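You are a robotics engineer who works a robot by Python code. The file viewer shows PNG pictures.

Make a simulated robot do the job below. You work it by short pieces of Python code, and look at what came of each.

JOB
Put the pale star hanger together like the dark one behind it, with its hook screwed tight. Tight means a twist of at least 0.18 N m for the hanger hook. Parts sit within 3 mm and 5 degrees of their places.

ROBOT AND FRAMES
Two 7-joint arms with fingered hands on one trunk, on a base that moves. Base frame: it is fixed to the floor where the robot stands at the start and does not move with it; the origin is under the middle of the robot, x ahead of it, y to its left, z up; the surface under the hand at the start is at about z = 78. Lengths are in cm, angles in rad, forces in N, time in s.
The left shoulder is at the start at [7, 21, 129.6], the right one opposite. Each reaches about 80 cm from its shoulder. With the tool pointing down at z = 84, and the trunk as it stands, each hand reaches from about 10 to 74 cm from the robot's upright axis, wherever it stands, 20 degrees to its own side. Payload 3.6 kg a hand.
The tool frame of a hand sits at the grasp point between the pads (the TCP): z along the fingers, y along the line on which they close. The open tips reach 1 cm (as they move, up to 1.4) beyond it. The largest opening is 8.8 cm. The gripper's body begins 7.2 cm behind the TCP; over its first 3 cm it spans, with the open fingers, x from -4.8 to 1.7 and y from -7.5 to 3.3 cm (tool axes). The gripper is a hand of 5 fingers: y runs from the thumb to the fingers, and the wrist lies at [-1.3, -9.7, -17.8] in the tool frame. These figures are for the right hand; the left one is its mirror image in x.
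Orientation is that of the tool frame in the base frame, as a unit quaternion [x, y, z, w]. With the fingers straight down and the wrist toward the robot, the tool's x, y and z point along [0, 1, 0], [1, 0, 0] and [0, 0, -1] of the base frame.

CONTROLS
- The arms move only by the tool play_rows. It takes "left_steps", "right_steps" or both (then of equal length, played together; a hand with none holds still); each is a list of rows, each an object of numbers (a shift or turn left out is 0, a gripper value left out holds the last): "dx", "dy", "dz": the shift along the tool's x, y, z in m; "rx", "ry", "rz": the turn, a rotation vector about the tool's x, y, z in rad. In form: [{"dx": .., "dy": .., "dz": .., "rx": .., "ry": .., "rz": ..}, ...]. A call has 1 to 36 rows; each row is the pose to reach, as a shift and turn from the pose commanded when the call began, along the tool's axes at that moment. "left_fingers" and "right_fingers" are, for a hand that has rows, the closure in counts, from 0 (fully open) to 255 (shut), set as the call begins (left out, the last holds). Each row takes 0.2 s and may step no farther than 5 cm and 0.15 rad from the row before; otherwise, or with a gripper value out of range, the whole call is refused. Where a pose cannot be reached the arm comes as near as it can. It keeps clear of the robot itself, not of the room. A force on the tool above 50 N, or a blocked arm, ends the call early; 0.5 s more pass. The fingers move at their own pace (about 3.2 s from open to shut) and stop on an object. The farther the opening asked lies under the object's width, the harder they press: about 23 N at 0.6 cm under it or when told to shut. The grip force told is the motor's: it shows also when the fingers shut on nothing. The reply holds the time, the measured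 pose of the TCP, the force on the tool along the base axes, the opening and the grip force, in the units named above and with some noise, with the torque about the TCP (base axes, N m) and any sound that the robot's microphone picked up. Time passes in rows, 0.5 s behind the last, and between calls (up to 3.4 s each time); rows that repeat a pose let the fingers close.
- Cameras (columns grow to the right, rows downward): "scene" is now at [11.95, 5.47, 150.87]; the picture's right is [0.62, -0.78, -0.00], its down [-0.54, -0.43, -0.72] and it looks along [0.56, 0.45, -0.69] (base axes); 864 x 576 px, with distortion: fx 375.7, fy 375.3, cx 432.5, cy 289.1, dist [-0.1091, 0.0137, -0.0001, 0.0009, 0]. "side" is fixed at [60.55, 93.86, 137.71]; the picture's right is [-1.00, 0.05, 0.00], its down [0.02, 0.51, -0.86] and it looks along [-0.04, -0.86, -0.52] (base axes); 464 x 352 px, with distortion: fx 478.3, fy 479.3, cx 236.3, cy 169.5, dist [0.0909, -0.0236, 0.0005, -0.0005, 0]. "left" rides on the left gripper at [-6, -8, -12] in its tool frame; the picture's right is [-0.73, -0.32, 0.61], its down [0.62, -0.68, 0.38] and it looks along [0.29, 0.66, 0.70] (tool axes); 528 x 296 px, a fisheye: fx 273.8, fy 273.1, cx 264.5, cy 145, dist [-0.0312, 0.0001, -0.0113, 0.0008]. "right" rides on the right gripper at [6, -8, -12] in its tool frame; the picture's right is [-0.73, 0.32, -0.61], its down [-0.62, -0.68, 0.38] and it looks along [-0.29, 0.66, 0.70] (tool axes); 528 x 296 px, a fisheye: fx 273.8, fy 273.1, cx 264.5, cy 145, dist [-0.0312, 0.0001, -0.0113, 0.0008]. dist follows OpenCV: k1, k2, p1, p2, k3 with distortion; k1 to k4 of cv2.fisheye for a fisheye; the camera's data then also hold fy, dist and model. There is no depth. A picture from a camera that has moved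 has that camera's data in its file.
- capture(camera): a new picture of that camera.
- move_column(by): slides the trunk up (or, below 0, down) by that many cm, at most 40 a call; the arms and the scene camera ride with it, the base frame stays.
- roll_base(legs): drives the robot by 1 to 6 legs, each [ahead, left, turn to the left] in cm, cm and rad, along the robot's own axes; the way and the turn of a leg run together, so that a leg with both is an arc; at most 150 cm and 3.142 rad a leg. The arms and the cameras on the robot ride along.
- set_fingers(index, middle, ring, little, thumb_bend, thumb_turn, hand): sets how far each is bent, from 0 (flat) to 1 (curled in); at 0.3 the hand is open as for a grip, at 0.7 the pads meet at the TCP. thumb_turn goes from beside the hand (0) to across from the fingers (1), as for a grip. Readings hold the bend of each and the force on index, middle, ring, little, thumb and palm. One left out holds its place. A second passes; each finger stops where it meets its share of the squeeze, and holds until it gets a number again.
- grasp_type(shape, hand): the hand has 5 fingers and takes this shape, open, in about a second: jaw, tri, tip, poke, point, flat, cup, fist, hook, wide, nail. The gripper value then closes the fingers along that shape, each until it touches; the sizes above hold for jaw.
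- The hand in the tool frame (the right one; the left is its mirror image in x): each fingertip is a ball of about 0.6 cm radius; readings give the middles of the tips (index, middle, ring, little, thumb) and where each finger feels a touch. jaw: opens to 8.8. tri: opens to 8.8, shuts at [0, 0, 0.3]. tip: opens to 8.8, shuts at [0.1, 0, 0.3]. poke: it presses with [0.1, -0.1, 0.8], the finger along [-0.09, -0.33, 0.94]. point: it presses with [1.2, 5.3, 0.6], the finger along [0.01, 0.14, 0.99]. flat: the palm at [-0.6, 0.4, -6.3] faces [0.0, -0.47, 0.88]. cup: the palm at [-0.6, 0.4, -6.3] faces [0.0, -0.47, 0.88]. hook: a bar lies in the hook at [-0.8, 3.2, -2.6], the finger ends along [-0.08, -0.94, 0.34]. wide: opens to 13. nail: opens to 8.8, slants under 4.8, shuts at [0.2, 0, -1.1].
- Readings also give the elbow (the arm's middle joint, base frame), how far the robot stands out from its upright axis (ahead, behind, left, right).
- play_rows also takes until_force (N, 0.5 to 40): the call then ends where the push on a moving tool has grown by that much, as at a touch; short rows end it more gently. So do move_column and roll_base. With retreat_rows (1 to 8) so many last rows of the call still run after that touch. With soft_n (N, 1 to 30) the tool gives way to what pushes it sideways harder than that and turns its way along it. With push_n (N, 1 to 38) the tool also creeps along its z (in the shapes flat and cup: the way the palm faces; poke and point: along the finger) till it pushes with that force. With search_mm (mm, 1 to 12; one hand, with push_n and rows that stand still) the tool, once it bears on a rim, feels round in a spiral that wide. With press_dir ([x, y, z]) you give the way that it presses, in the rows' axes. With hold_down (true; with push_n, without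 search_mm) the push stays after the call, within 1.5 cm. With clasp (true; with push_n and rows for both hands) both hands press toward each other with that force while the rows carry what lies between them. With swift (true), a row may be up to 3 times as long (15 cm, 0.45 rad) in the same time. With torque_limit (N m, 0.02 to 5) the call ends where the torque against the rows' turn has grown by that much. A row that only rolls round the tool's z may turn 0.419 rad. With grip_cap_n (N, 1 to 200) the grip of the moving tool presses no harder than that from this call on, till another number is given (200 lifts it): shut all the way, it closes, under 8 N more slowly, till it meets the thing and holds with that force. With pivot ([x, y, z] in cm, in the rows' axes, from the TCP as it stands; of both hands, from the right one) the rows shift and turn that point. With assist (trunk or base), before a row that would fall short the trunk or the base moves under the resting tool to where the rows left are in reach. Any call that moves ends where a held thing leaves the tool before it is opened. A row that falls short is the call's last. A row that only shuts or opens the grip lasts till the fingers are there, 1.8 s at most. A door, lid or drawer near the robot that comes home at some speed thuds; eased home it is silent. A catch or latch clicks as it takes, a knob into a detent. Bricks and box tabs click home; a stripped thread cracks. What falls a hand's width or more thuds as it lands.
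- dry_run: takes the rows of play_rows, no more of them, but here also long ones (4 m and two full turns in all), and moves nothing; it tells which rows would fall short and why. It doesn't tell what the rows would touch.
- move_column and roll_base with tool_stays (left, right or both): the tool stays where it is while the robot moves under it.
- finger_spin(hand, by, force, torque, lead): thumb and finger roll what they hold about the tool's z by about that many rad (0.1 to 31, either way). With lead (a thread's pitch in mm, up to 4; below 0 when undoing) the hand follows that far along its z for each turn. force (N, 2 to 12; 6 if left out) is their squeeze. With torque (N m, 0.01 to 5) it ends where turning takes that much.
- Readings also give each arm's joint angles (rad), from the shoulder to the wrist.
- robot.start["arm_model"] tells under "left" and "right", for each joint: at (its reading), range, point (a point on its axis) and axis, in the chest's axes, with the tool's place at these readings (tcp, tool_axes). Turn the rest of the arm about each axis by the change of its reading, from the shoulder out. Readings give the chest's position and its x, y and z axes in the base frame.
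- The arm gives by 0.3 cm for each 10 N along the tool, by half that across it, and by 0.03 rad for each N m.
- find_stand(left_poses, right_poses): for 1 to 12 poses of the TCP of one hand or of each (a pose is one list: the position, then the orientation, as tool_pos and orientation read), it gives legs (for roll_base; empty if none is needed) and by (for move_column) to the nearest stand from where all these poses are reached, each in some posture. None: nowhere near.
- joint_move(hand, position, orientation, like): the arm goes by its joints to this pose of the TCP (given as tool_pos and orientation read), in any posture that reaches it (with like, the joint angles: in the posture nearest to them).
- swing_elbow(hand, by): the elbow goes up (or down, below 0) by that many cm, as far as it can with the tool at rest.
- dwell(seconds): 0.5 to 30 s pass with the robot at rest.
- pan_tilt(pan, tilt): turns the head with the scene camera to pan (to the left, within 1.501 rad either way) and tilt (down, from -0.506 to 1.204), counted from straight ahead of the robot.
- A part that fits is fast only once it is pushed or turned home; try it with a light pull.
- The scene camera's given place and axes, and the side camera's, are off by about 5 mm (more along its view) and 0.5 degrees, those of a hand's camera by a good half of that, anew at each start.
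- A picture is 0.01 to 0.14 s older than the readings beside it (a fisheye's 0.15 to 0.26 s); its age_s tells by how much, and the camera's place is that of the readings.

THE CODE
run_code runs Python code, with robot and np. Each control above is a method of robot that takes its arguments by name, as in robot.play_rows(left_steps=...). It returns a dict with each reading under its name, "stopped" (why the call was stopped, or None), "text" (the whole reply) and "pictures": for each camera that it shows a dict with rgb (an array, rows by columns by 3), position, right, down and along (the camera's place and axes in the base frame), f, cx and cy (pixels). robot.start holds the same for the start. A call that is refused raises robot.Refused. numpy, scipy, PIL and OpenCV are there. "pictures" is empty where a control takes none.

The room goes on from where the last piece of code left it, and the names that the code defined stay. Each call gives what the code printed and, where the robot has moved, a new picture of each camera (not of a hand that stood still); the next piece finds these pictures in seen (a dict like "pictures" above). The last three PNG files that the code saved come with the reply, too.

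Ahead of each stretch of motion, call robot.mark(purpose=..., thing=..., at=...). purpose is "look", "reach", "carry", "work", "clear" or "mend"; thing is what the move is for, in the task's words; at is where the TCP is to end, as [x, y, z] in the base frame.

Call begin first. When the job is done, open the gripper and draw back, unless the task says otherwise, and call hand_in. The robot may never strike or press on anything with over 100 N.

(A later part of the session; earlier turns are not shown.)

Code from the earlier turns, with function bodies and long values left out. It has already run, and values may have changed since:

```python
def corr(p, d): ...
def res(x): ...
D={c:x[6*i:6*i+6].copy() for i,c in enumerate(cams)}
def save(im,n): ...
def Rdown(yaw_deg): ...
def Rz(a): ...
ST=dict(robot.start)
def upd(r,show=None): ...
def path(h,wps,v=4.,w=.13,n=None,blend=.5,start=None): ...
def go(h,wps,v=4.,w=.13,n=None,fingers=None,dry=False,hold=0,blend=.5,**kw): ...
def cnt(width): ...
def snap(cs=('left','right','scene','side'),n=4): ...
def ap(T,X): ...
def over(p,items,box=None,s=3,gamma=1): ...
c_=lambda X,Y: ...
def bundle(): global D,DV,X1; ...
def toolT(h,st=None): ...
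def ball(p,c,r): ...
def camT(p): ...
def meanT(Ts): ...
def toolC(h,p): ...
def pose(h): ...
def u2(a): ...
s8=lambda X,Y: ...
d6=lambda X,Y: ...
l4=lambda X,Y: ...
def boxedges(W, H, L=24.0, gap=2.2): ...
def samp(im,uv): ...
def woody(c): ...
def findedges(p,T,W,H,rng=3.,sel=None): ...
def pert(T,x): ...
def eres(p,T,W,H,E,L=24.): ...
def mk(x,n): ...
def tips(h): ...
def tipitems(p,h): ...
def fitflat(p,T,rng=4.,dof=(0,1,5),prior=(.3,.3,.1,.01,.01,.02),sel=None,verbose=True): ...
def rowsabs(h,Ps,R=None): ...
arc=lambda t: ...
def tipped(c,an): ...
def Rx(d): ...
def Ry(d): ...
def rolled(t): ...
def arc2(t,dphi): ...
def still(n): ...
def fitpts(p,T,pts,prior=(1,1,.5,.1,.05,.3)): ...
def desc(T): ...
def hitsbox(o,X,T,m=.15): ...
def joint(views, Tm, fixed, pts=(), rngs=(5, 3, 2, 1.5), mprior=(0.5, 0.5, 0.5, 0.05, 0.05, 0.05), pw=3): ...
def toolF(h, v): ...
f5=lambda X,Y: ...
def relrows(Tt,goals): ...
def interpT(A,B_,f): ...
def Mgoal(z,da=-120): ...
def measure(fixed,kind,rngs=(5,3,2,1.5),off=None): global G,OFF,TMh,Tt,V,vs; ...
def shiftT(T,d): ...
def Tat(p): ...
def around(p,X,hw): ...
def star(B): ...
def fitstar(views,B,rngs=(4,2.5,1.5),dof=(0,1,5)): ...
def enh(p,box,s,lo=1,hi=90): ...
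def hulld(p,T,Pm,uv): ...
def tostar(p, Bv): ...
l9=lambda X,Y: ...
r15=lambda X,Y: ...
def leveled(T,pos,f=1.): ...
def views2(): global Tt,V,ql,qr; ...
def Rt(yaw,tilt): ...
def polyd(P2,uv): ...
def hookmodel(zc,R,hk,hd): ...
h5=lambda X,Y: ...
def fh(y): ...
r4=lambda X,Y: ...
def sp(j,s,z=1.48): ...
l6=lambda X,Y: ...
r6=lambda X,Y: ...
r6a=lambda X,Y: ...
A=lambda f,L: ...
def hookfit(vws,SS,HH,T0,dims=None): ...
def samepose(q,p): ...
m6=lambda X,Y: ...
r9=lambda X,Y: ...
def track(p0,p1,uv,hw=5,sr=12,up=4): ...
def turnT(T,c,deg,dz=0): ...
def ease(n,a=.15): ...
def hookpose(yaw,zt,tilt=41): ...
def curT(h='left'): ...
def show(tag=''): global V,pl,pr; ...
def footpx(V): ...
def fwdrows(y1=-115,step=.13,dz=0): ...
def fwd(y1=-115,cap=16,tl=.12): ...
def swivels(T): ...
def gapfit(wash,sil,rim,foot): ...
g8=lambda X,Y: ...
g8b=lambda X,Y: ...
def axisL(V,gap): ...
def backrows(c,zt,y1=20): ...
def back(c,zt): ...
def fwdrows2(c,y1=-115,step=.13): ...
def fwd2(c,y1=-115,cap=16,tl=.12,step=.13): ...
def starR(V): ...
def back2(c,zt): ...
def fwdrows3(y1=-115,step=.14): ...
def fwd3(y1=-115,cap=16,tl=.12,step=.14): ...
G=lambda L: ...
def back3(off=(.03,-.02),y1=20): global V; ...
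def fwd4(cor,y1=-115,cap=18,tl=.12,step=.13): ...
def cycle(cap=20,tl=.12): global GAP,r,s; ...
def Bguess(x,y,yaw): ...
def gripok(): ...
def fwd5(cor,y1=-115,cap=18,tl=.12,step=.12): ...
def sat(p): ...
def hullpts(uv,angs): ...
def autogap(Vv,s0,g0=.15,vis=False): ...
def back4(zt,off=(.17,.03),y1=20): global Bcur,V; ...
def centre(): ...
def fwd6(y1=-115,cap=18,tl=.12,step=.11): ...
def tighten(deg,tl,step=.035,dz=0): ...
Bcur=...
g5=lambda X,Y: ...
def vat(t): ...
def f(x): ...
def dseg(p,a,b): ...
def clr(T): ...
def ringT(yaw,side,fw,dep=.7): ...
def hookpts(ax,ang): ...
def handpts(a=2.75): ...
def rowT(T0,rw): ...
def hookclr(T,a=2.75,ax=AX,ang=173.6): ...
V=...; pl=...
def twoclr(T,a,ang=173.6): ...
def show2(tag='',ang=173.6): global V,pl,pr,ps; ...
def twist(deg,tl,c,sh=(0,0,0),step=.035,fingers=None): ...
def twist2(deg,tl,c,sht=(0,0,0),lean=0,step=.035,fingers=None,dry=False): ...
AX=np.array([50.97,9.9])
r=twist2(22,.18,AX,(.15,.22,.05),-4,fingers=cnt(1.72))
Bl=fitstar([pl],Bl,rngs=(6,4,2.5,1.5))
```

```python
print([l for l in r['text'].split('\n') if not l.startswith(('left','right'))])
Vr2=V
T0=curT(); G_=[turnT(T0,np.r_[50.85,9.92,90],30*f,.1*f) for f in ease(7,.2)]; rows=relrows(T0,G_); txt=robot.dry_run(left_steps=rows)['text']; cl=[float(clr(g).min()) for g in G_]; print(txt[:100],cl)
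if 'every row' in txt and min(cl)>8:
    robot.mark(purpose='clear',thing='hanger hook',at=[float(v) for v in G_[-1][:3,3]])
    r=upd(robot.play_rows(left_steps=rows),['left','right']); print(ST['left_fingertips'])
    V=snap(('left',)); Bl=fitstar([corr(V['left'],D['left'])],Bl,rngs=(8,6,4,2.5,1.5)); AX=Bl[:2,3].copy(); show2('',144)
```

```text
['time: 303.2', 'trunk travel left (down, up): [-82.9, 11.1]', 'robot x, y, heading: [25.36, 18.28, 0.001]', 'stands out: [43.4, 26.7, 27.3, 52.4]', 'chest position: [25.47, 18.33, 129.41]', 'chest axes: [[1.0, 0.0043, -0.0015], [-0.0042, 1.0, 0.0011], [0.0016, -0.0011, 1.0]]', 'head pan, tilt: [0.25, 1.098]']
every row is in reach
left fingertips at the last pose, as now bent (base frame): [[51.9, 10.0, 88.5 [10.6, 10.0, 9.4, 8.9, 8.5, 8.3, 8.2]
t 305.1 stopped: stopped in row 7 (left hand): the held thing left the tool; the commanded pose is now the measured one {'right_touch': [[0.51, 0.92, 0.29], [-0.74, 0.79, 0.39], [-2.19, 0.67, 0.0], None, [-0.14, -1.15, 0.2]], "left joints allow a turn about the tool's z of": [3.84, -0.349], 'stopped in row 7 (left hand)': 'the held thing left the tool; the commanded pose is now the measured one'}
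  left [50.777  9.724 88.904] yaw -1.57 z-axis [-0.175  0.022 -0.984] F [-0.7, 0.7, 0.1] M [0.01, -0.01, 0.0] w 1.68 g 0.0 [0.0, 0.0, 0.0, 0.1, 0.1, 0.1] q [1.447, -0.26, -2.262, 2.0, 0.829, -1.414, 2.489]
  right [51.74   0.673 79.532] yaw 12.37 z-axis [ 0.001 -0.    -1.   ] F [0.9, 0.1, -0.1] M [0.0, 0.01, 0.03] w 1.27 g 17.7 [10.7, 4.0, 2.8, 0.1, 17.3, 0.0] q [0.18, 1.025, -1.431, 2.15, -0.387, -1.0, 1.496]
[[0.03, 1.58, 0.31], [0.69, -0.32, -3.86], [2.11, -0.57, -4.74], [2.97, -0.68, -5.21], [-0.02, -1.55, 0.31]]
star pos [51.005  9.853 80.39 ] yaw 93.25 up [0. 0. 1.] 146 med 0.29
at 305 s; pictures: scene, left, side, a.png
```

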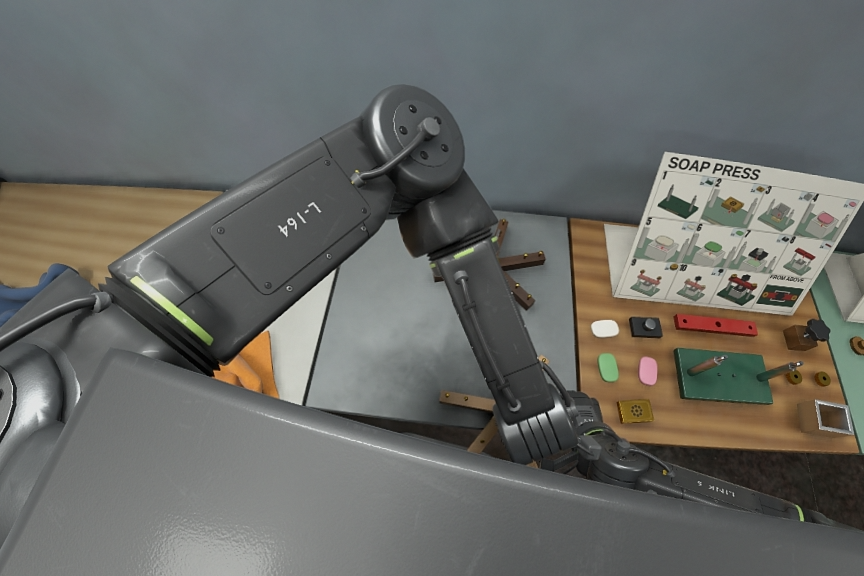

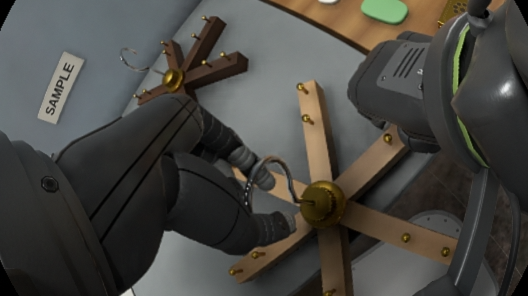

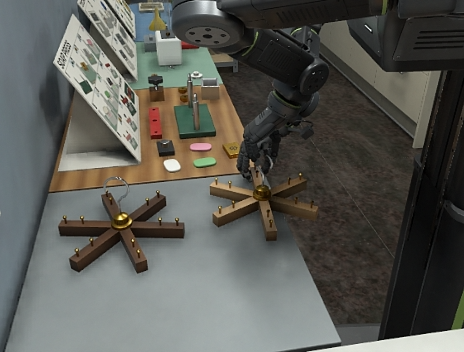

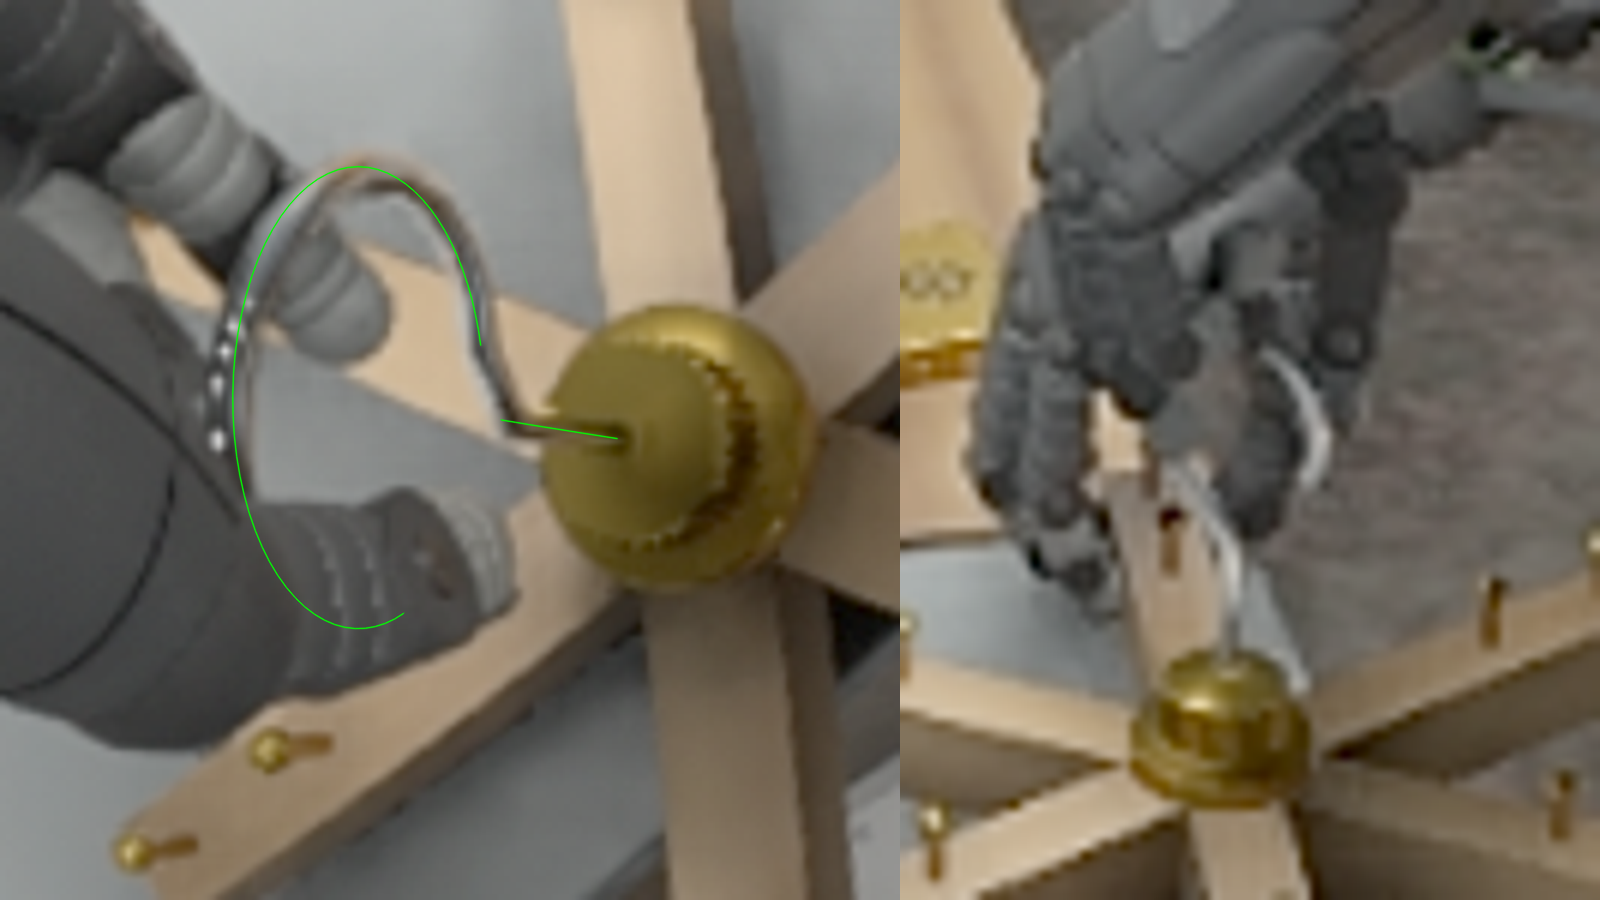

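```python
T0=curT(); R0=T0[:3,:3]
wps=[(T0[:3,3]+[.45,.15,6.5],R0),(np.array([52,25,100.]),Rz(np.radians(-15))@R0)]
rows=path('left',wps,v=2.2,w=.12,blend=.6); rows=[rows[0]]+rows
txt=robot.dry_run(left_steps=rows)['text']; print(len(rows),txt[:200])
cl=[(round(hookclr(rowT(T0,rw),min(3.5,1.55+.28*(i+1)),AX,143),2),float(clr(rowT(T0,rw)).min())) for i,rw in enumerate(rows)]; print(cl)
if 'every row' in txt and min(c[0] for c in cl)>.1:
    robot.mark(purpose='clear',thing='hanger hook',at=[52,25,100])
    r=upd(robot.play_rows(left_steps=rows,left_fingers=cnt(7)),['left','right'])
    p,R=pose('right')
    for end,yaw in [((52,-12,92),35),((53,-12,93),45),((50,-13,91),45)]:
        go('right',[(p+[0,0,5.5],R),(np.array(end,float),Rdown(yaw))],v=2.2,dry=True)
```

```text
14 left hand would fall short: row 11, 12, 13, 14 (row 11: joint 4 at its end (1 is at the shoulder); short by 1.0 cm and 0.017 rad; the last pose is in reach with the trunk moved by 10.0 cm; with assist
[(np.float64(-0.04), 8.4), (np.float64(0.09), 8.4), (np.float64(0.23), 9.3), (np.float64(1.18), 10.8), (np.float64(2.9), 12.5), (np.float64(4.35), 14.3), (np.float64(5.79), 16.1), (np.float64(7.34), 18.1), (np.float64(9.03), 20.1), (np.float64(10.8), 22.2), (np.float64(12.63), 23.8), (np.float64(14.38), 25.4), (np.float64(15.47), 26.5), (np.float64(15.84), 26.8)]
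at 305 s; pictures: scene, side
```

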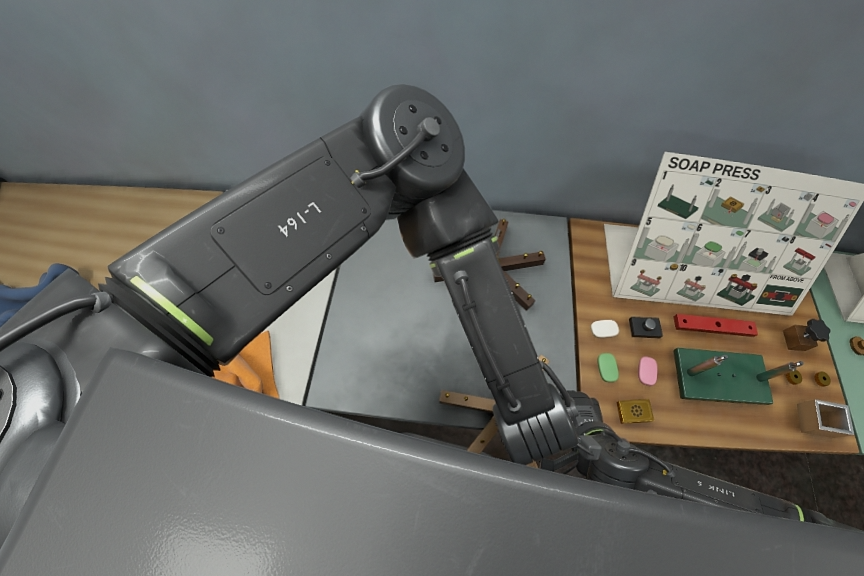

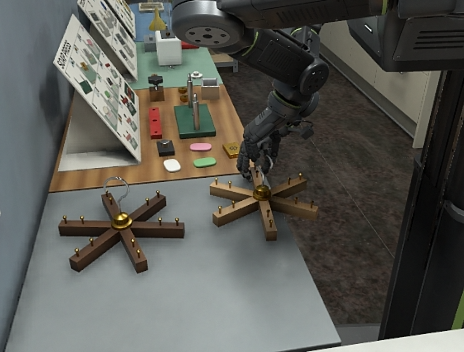

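```python
wps=[(T0[:3,3]+[.5,.25,6.2],R0),(np.array([56,26,96.]),Rz(np.radians(-15))@R0)]
rows=path('left',wps,v=2.2,w=.12,blend=.6); rows=relrows(T0,[shiftT(T0,[.03,.03,.03]),shiftT(T0,[.04,.04,.1])])+rows
txt=robot.dry_run(left_steps=rows)['text']; print(len(rows),txt[:200])
cl=[float(round(hookclr(rowT(T0,rw),min(3.5,1.55+.28*(i+2)),AX,143),2)) for i,rw in enumerate(rows)]; print(cl)
if 'every row' in txt and min(cl[2:])>.2:
    robot.mark(purpose='clear',thing='hanger hook',at=[56,26,96])
    r=upd(robot.play_rows(left_steps=rows,left_fingers=cnt(7)),['left','right'])
    p,R=pose('right')
    for end,yaw in [((52,-12,92),35),((53,-12,93),45),((50,-13,91),45),((52,-12,90),25)]:
        go('right',[(p+[0,0,5.5],R),(np.array(end,float),Rdown(yaw))],v=2.2,dry=True)
```

```text
16 every row is in reach
left fingertips at the last pose, as now bent (base frame): [[57.4, 25.8, 95.5], [56.6, 26.7, 100.0], [56.8, 28.1, 100.8], [57.1, 29.0, 101.3], [54.5, 26.7, 96.0]]
[0.14, 0.27, 0.35, 0.58, 1.38, 2.86, 4.11, 4.94, 6.12, 7.68, 9.45, 11.34, 13.31, 15.09, 16.18, 16.54]
t 309.5 stopped: None {'right_touch': [[0.48, 0.98, 0.31], [-0.82, 0.76, 0.31], [-2.21, 0.65, -0.04], None, [-0.11, -1.11, 0.21]], "left joints allow a turn about the tool's z of": [0.873, -1.047]}
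  left [56.096 26.262 96.219] yaw -16.58 z-axis [-0.166  0.069 -0.984] F [-0.3, 0.2, -0.1] M [-0.02, -0.01, -0.04] w 7.11 g 0.0 [0.0, 0.0, 0.1, 0.0, 0.1, 0.1] q [1.803, 0.368, -2.445, 2.482, 0.548, -1.157, 2.142]
  right [51.731  0.689 79.524] yaw 12.37 z-axis [ 0.001 -0.001 -1.   ] F [1.5, -1.5, 0.2] M [-0.03, 0.01, -0.02] w 1.27 g 18.1 [10.7, 4.2, 2.9, 0.0, 17.4, 0.0] q [0.18, 1.025, -1.431, 2.15, -0.389, -0.997, 1.497]
12 every row is in reach
right fingertips at the last pose, as now bent (base frame): [[52.7, -10.7, 91.7], [53.5, -11.9, 91.7], [54.1, -13.1, 92.0], [54.7, -14.3, 93.0], [50.8, -12.6, 91.8]]
12 every row is in reach
right fingertips at the last pose, as now bent (base frame): [[53.5, -10.6, 92.7], [54.4, -11.6, 92.7], [55.3, -12.7, 93.0], [56.1, -13.8, 94.0], [52.0, -12.8, 92.8]]
12 every row is in reach
right fingertips at the last pose, as now bent (base frame): [[50.5, -11.6, 90.7], [51.4, -12.6, 90.7], [52.3, -13.7, 91.0], [53.1, -14.8, 92.0], [49.0, -13.8, 90.8]]
11 every row is in reach
right fingertips at the last pose, as now bent (base frame): [[52.9, -10.8, 89.7], [53.4, -12.1, 89.7], [53.8, -13.5, 90.0], [54.2, -14.7, 91.0], [50.7, -12.4, 89.8]]
at 309 s; pictures: scene, left, side
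```

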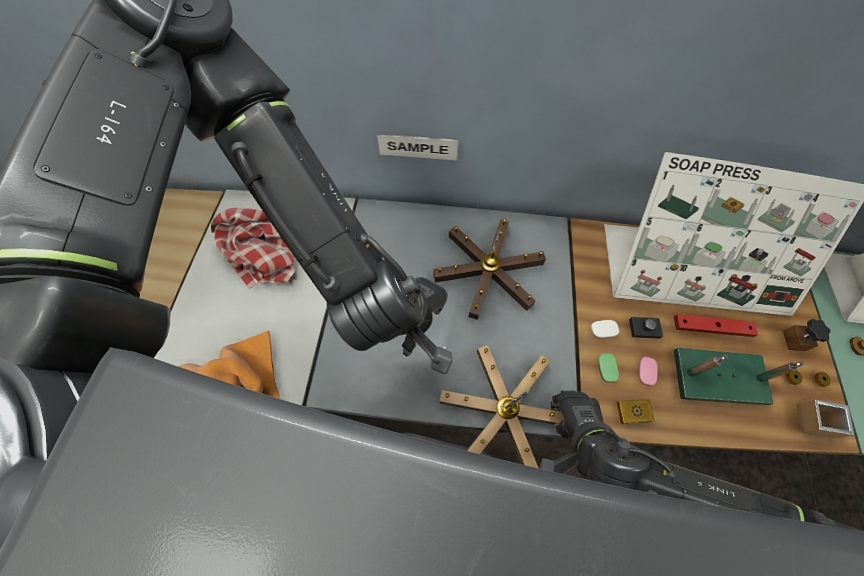

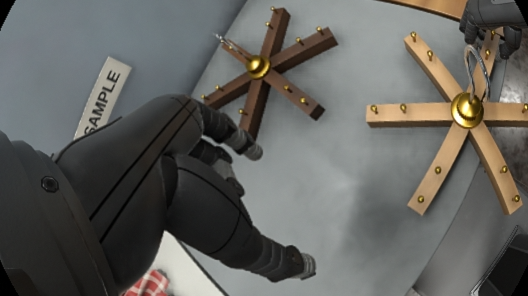

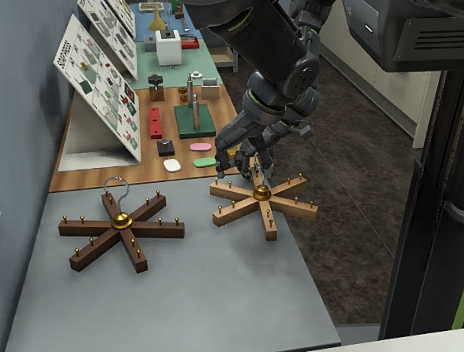

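```python
robot.mark(purpose='clear',thing='pale star hanger',at=[52,-12,92])
upd(robot.play_rows(right_steps=still(1),right_fingers=cnt(4.2)),['right'])
if max(ST['right_finger forces'])<1 and ST['right_width']>3.3:
    p,R=pose('right'); r=go('right',[(p+[0,0,5.8],R),(np.array([52,-12,92.]),Rdown(35))],v=2.2,fingers=cnt(7))
V=snap(n=6); vs=[corr(V['scene'],D['scene']),corr(V['side'],D['side'])]
Bcur=fitstar(vs,Bguess(50.9,9.8,93),rngs=(6,4,2.5,1.5))
save(np.hstack([over(vs[1],[],(50,165,190,280),6,.7),over(vs[1],[],(195,135,335,250),6,.7)]),'a.png')
save(over(corr(V['left'],D['left']),[],(190,0,528,220),4,.8),'b.png')
save(over(corr(V['right'],D['right']),[],(0,0,528,296),3,.8),'c.png')
```

```text
t 311.0 stopped: None {'left_mean force': [0.03, 0.0, -0.18], 'right_mean force': [0.15, -0.5, 0.1], "right joints allow a turn about the tool's z of": [0.524, -1.396]}
  right [51.734  0.714 79.525] yaw 12.40 z-axis [ 0.001 -0.001 -1.   ] F [0.4, 0.3, -0.2] M [-0.01, -0.01, 0.0] w 4.1 g 0.1 [0.0, 0.0, 0.0, 0.0, 0.0, 0.0] q [0.18, 1.025, -1.431, 2.15, -0.389, -0.997, 1.497]
t 314.0 stopped: None {"right joints allow a turn about the tool's z of": [0.524, -0.175]}
  right [ 51.888 -11.831  92.05 ] yaw 34.99 z-axis [-0.002  0.004 -1.   ] F [-0.6, 0.6, -0.9] M [0.0, -0.01, 0.02] w 7.16 g 0.0 [0.0, 0.0, 0.1, 0.0, 0.0, 0.0] q [0.276, 1.742, -1.319, 2.37, -0.15, -0.286, 1.239]
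star pos [50.966  9.83  80.39 ] yaw 93.23 up [0. 0. 1.] 529 med 0.19
at 314 s; pictures: scene, right, side, a.png, b.png, c.png
```

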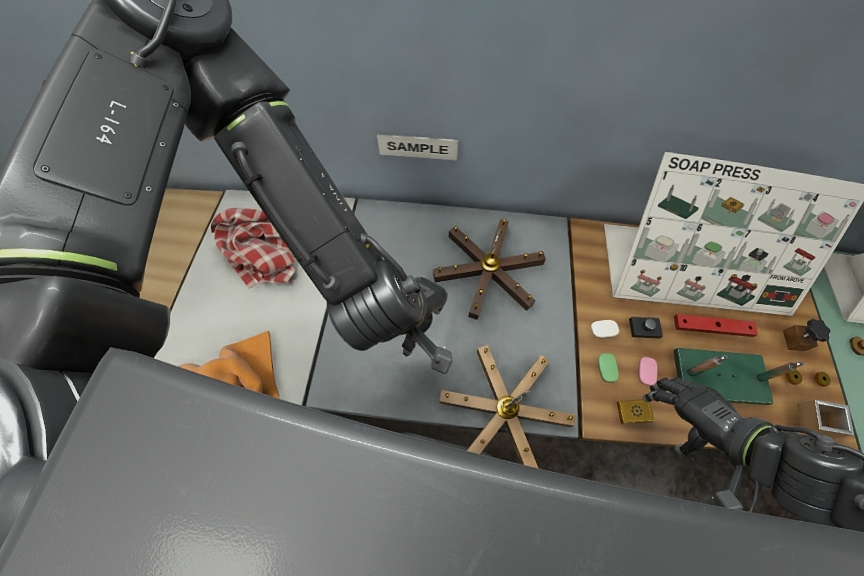

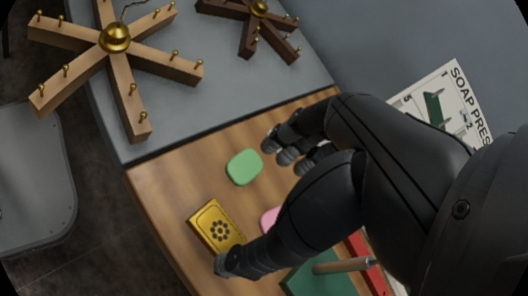

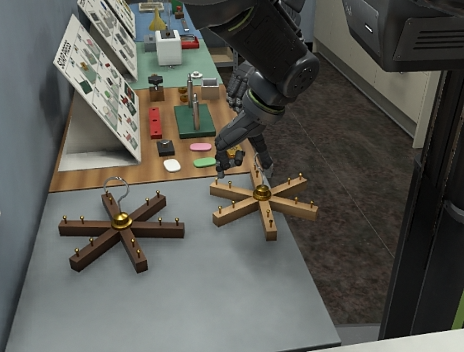

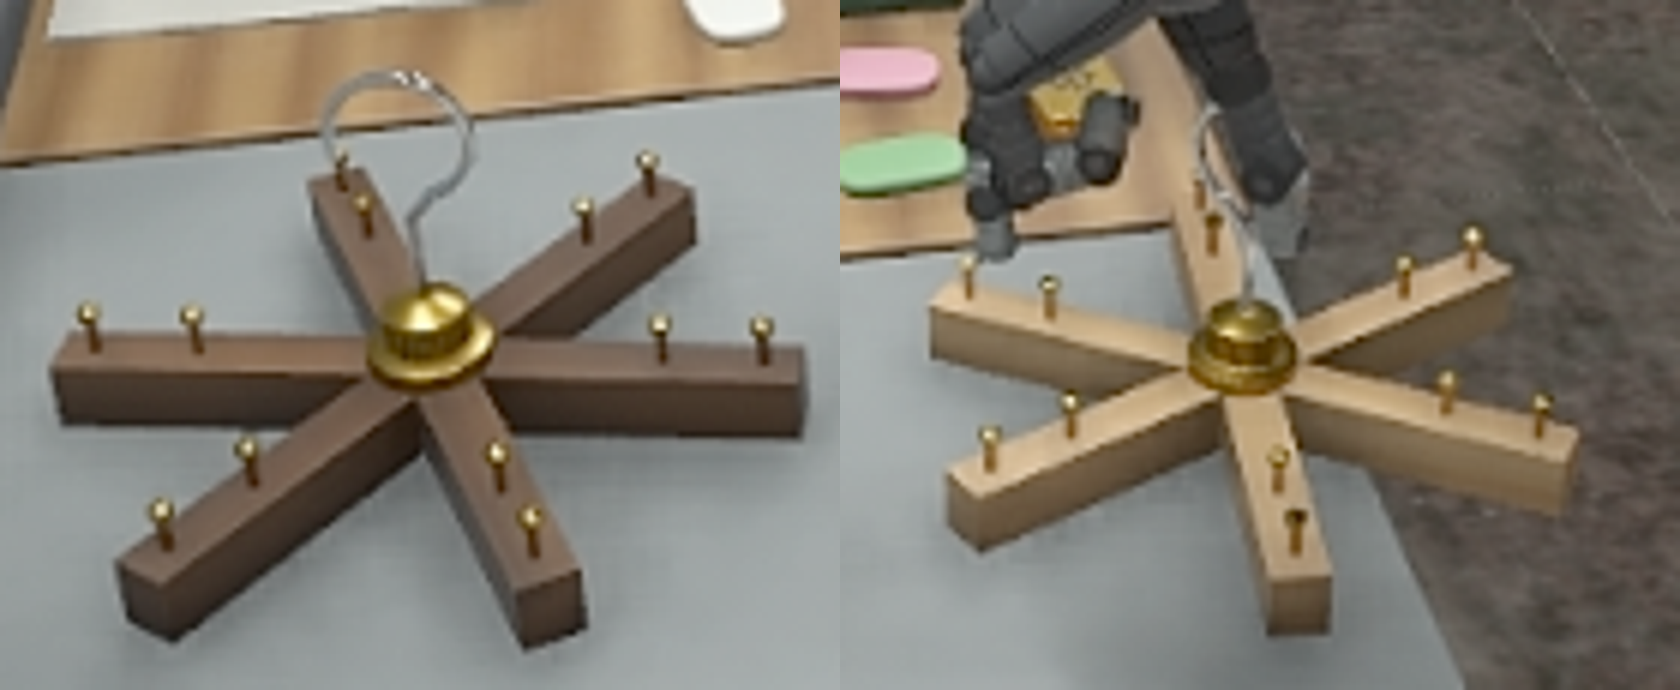

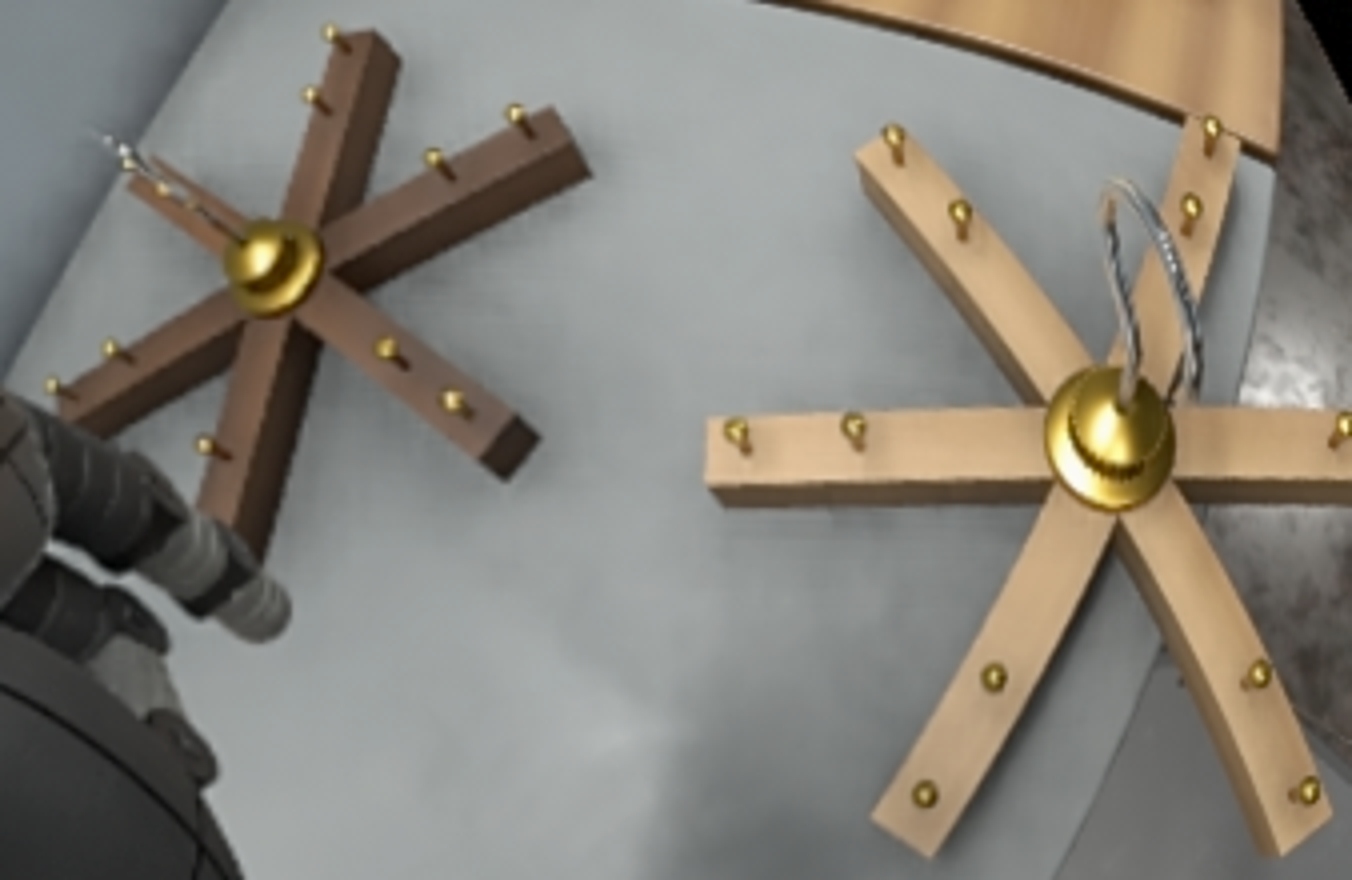

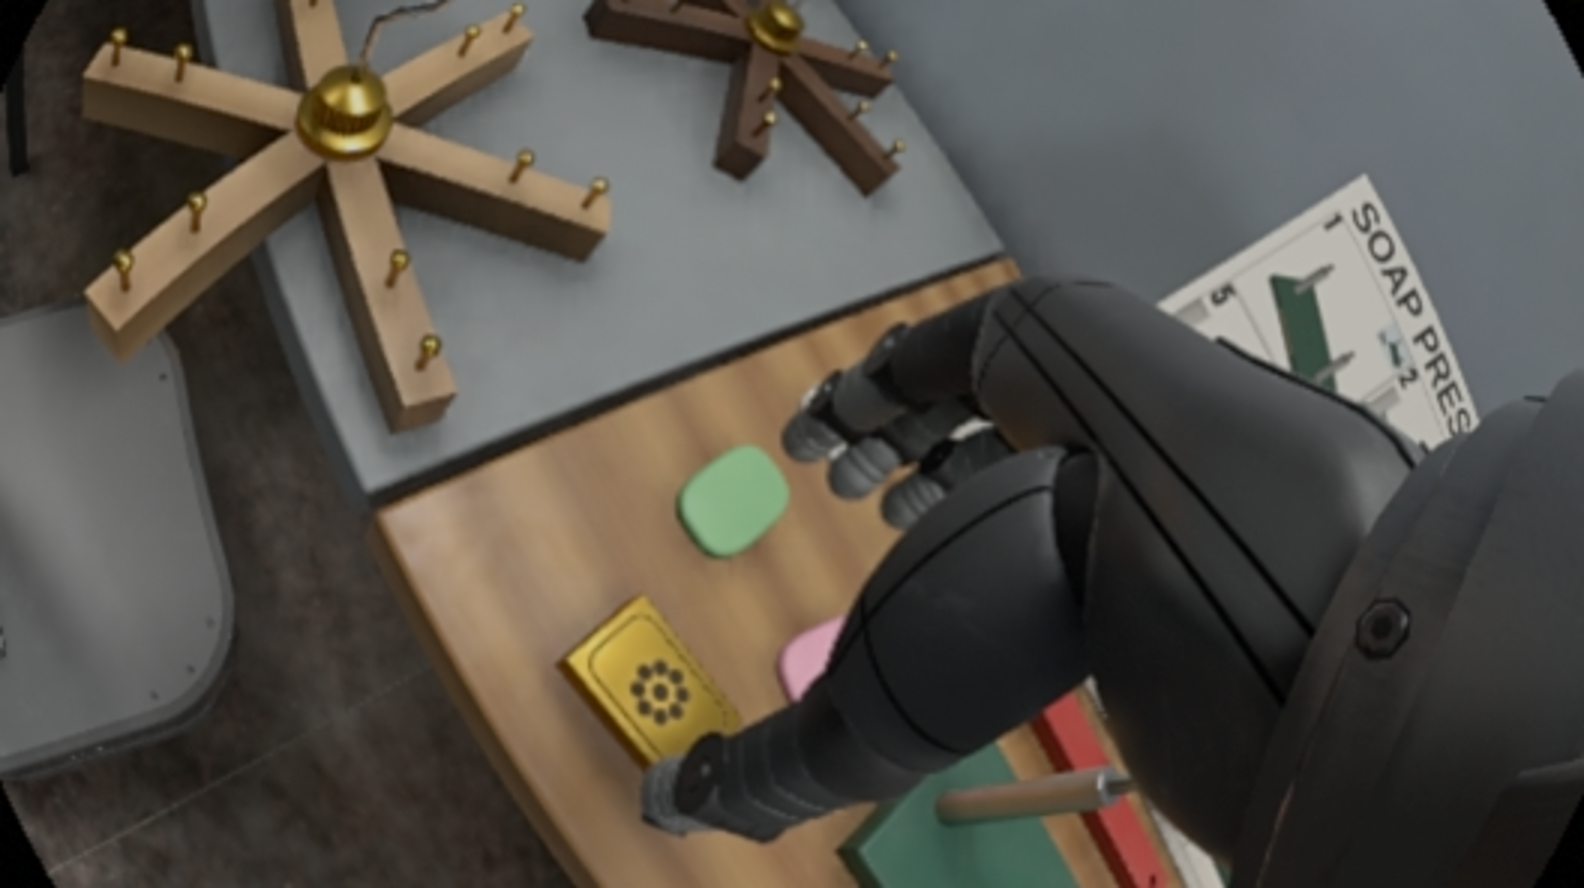

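Request:
hand_in()

```text
Handed in.
```

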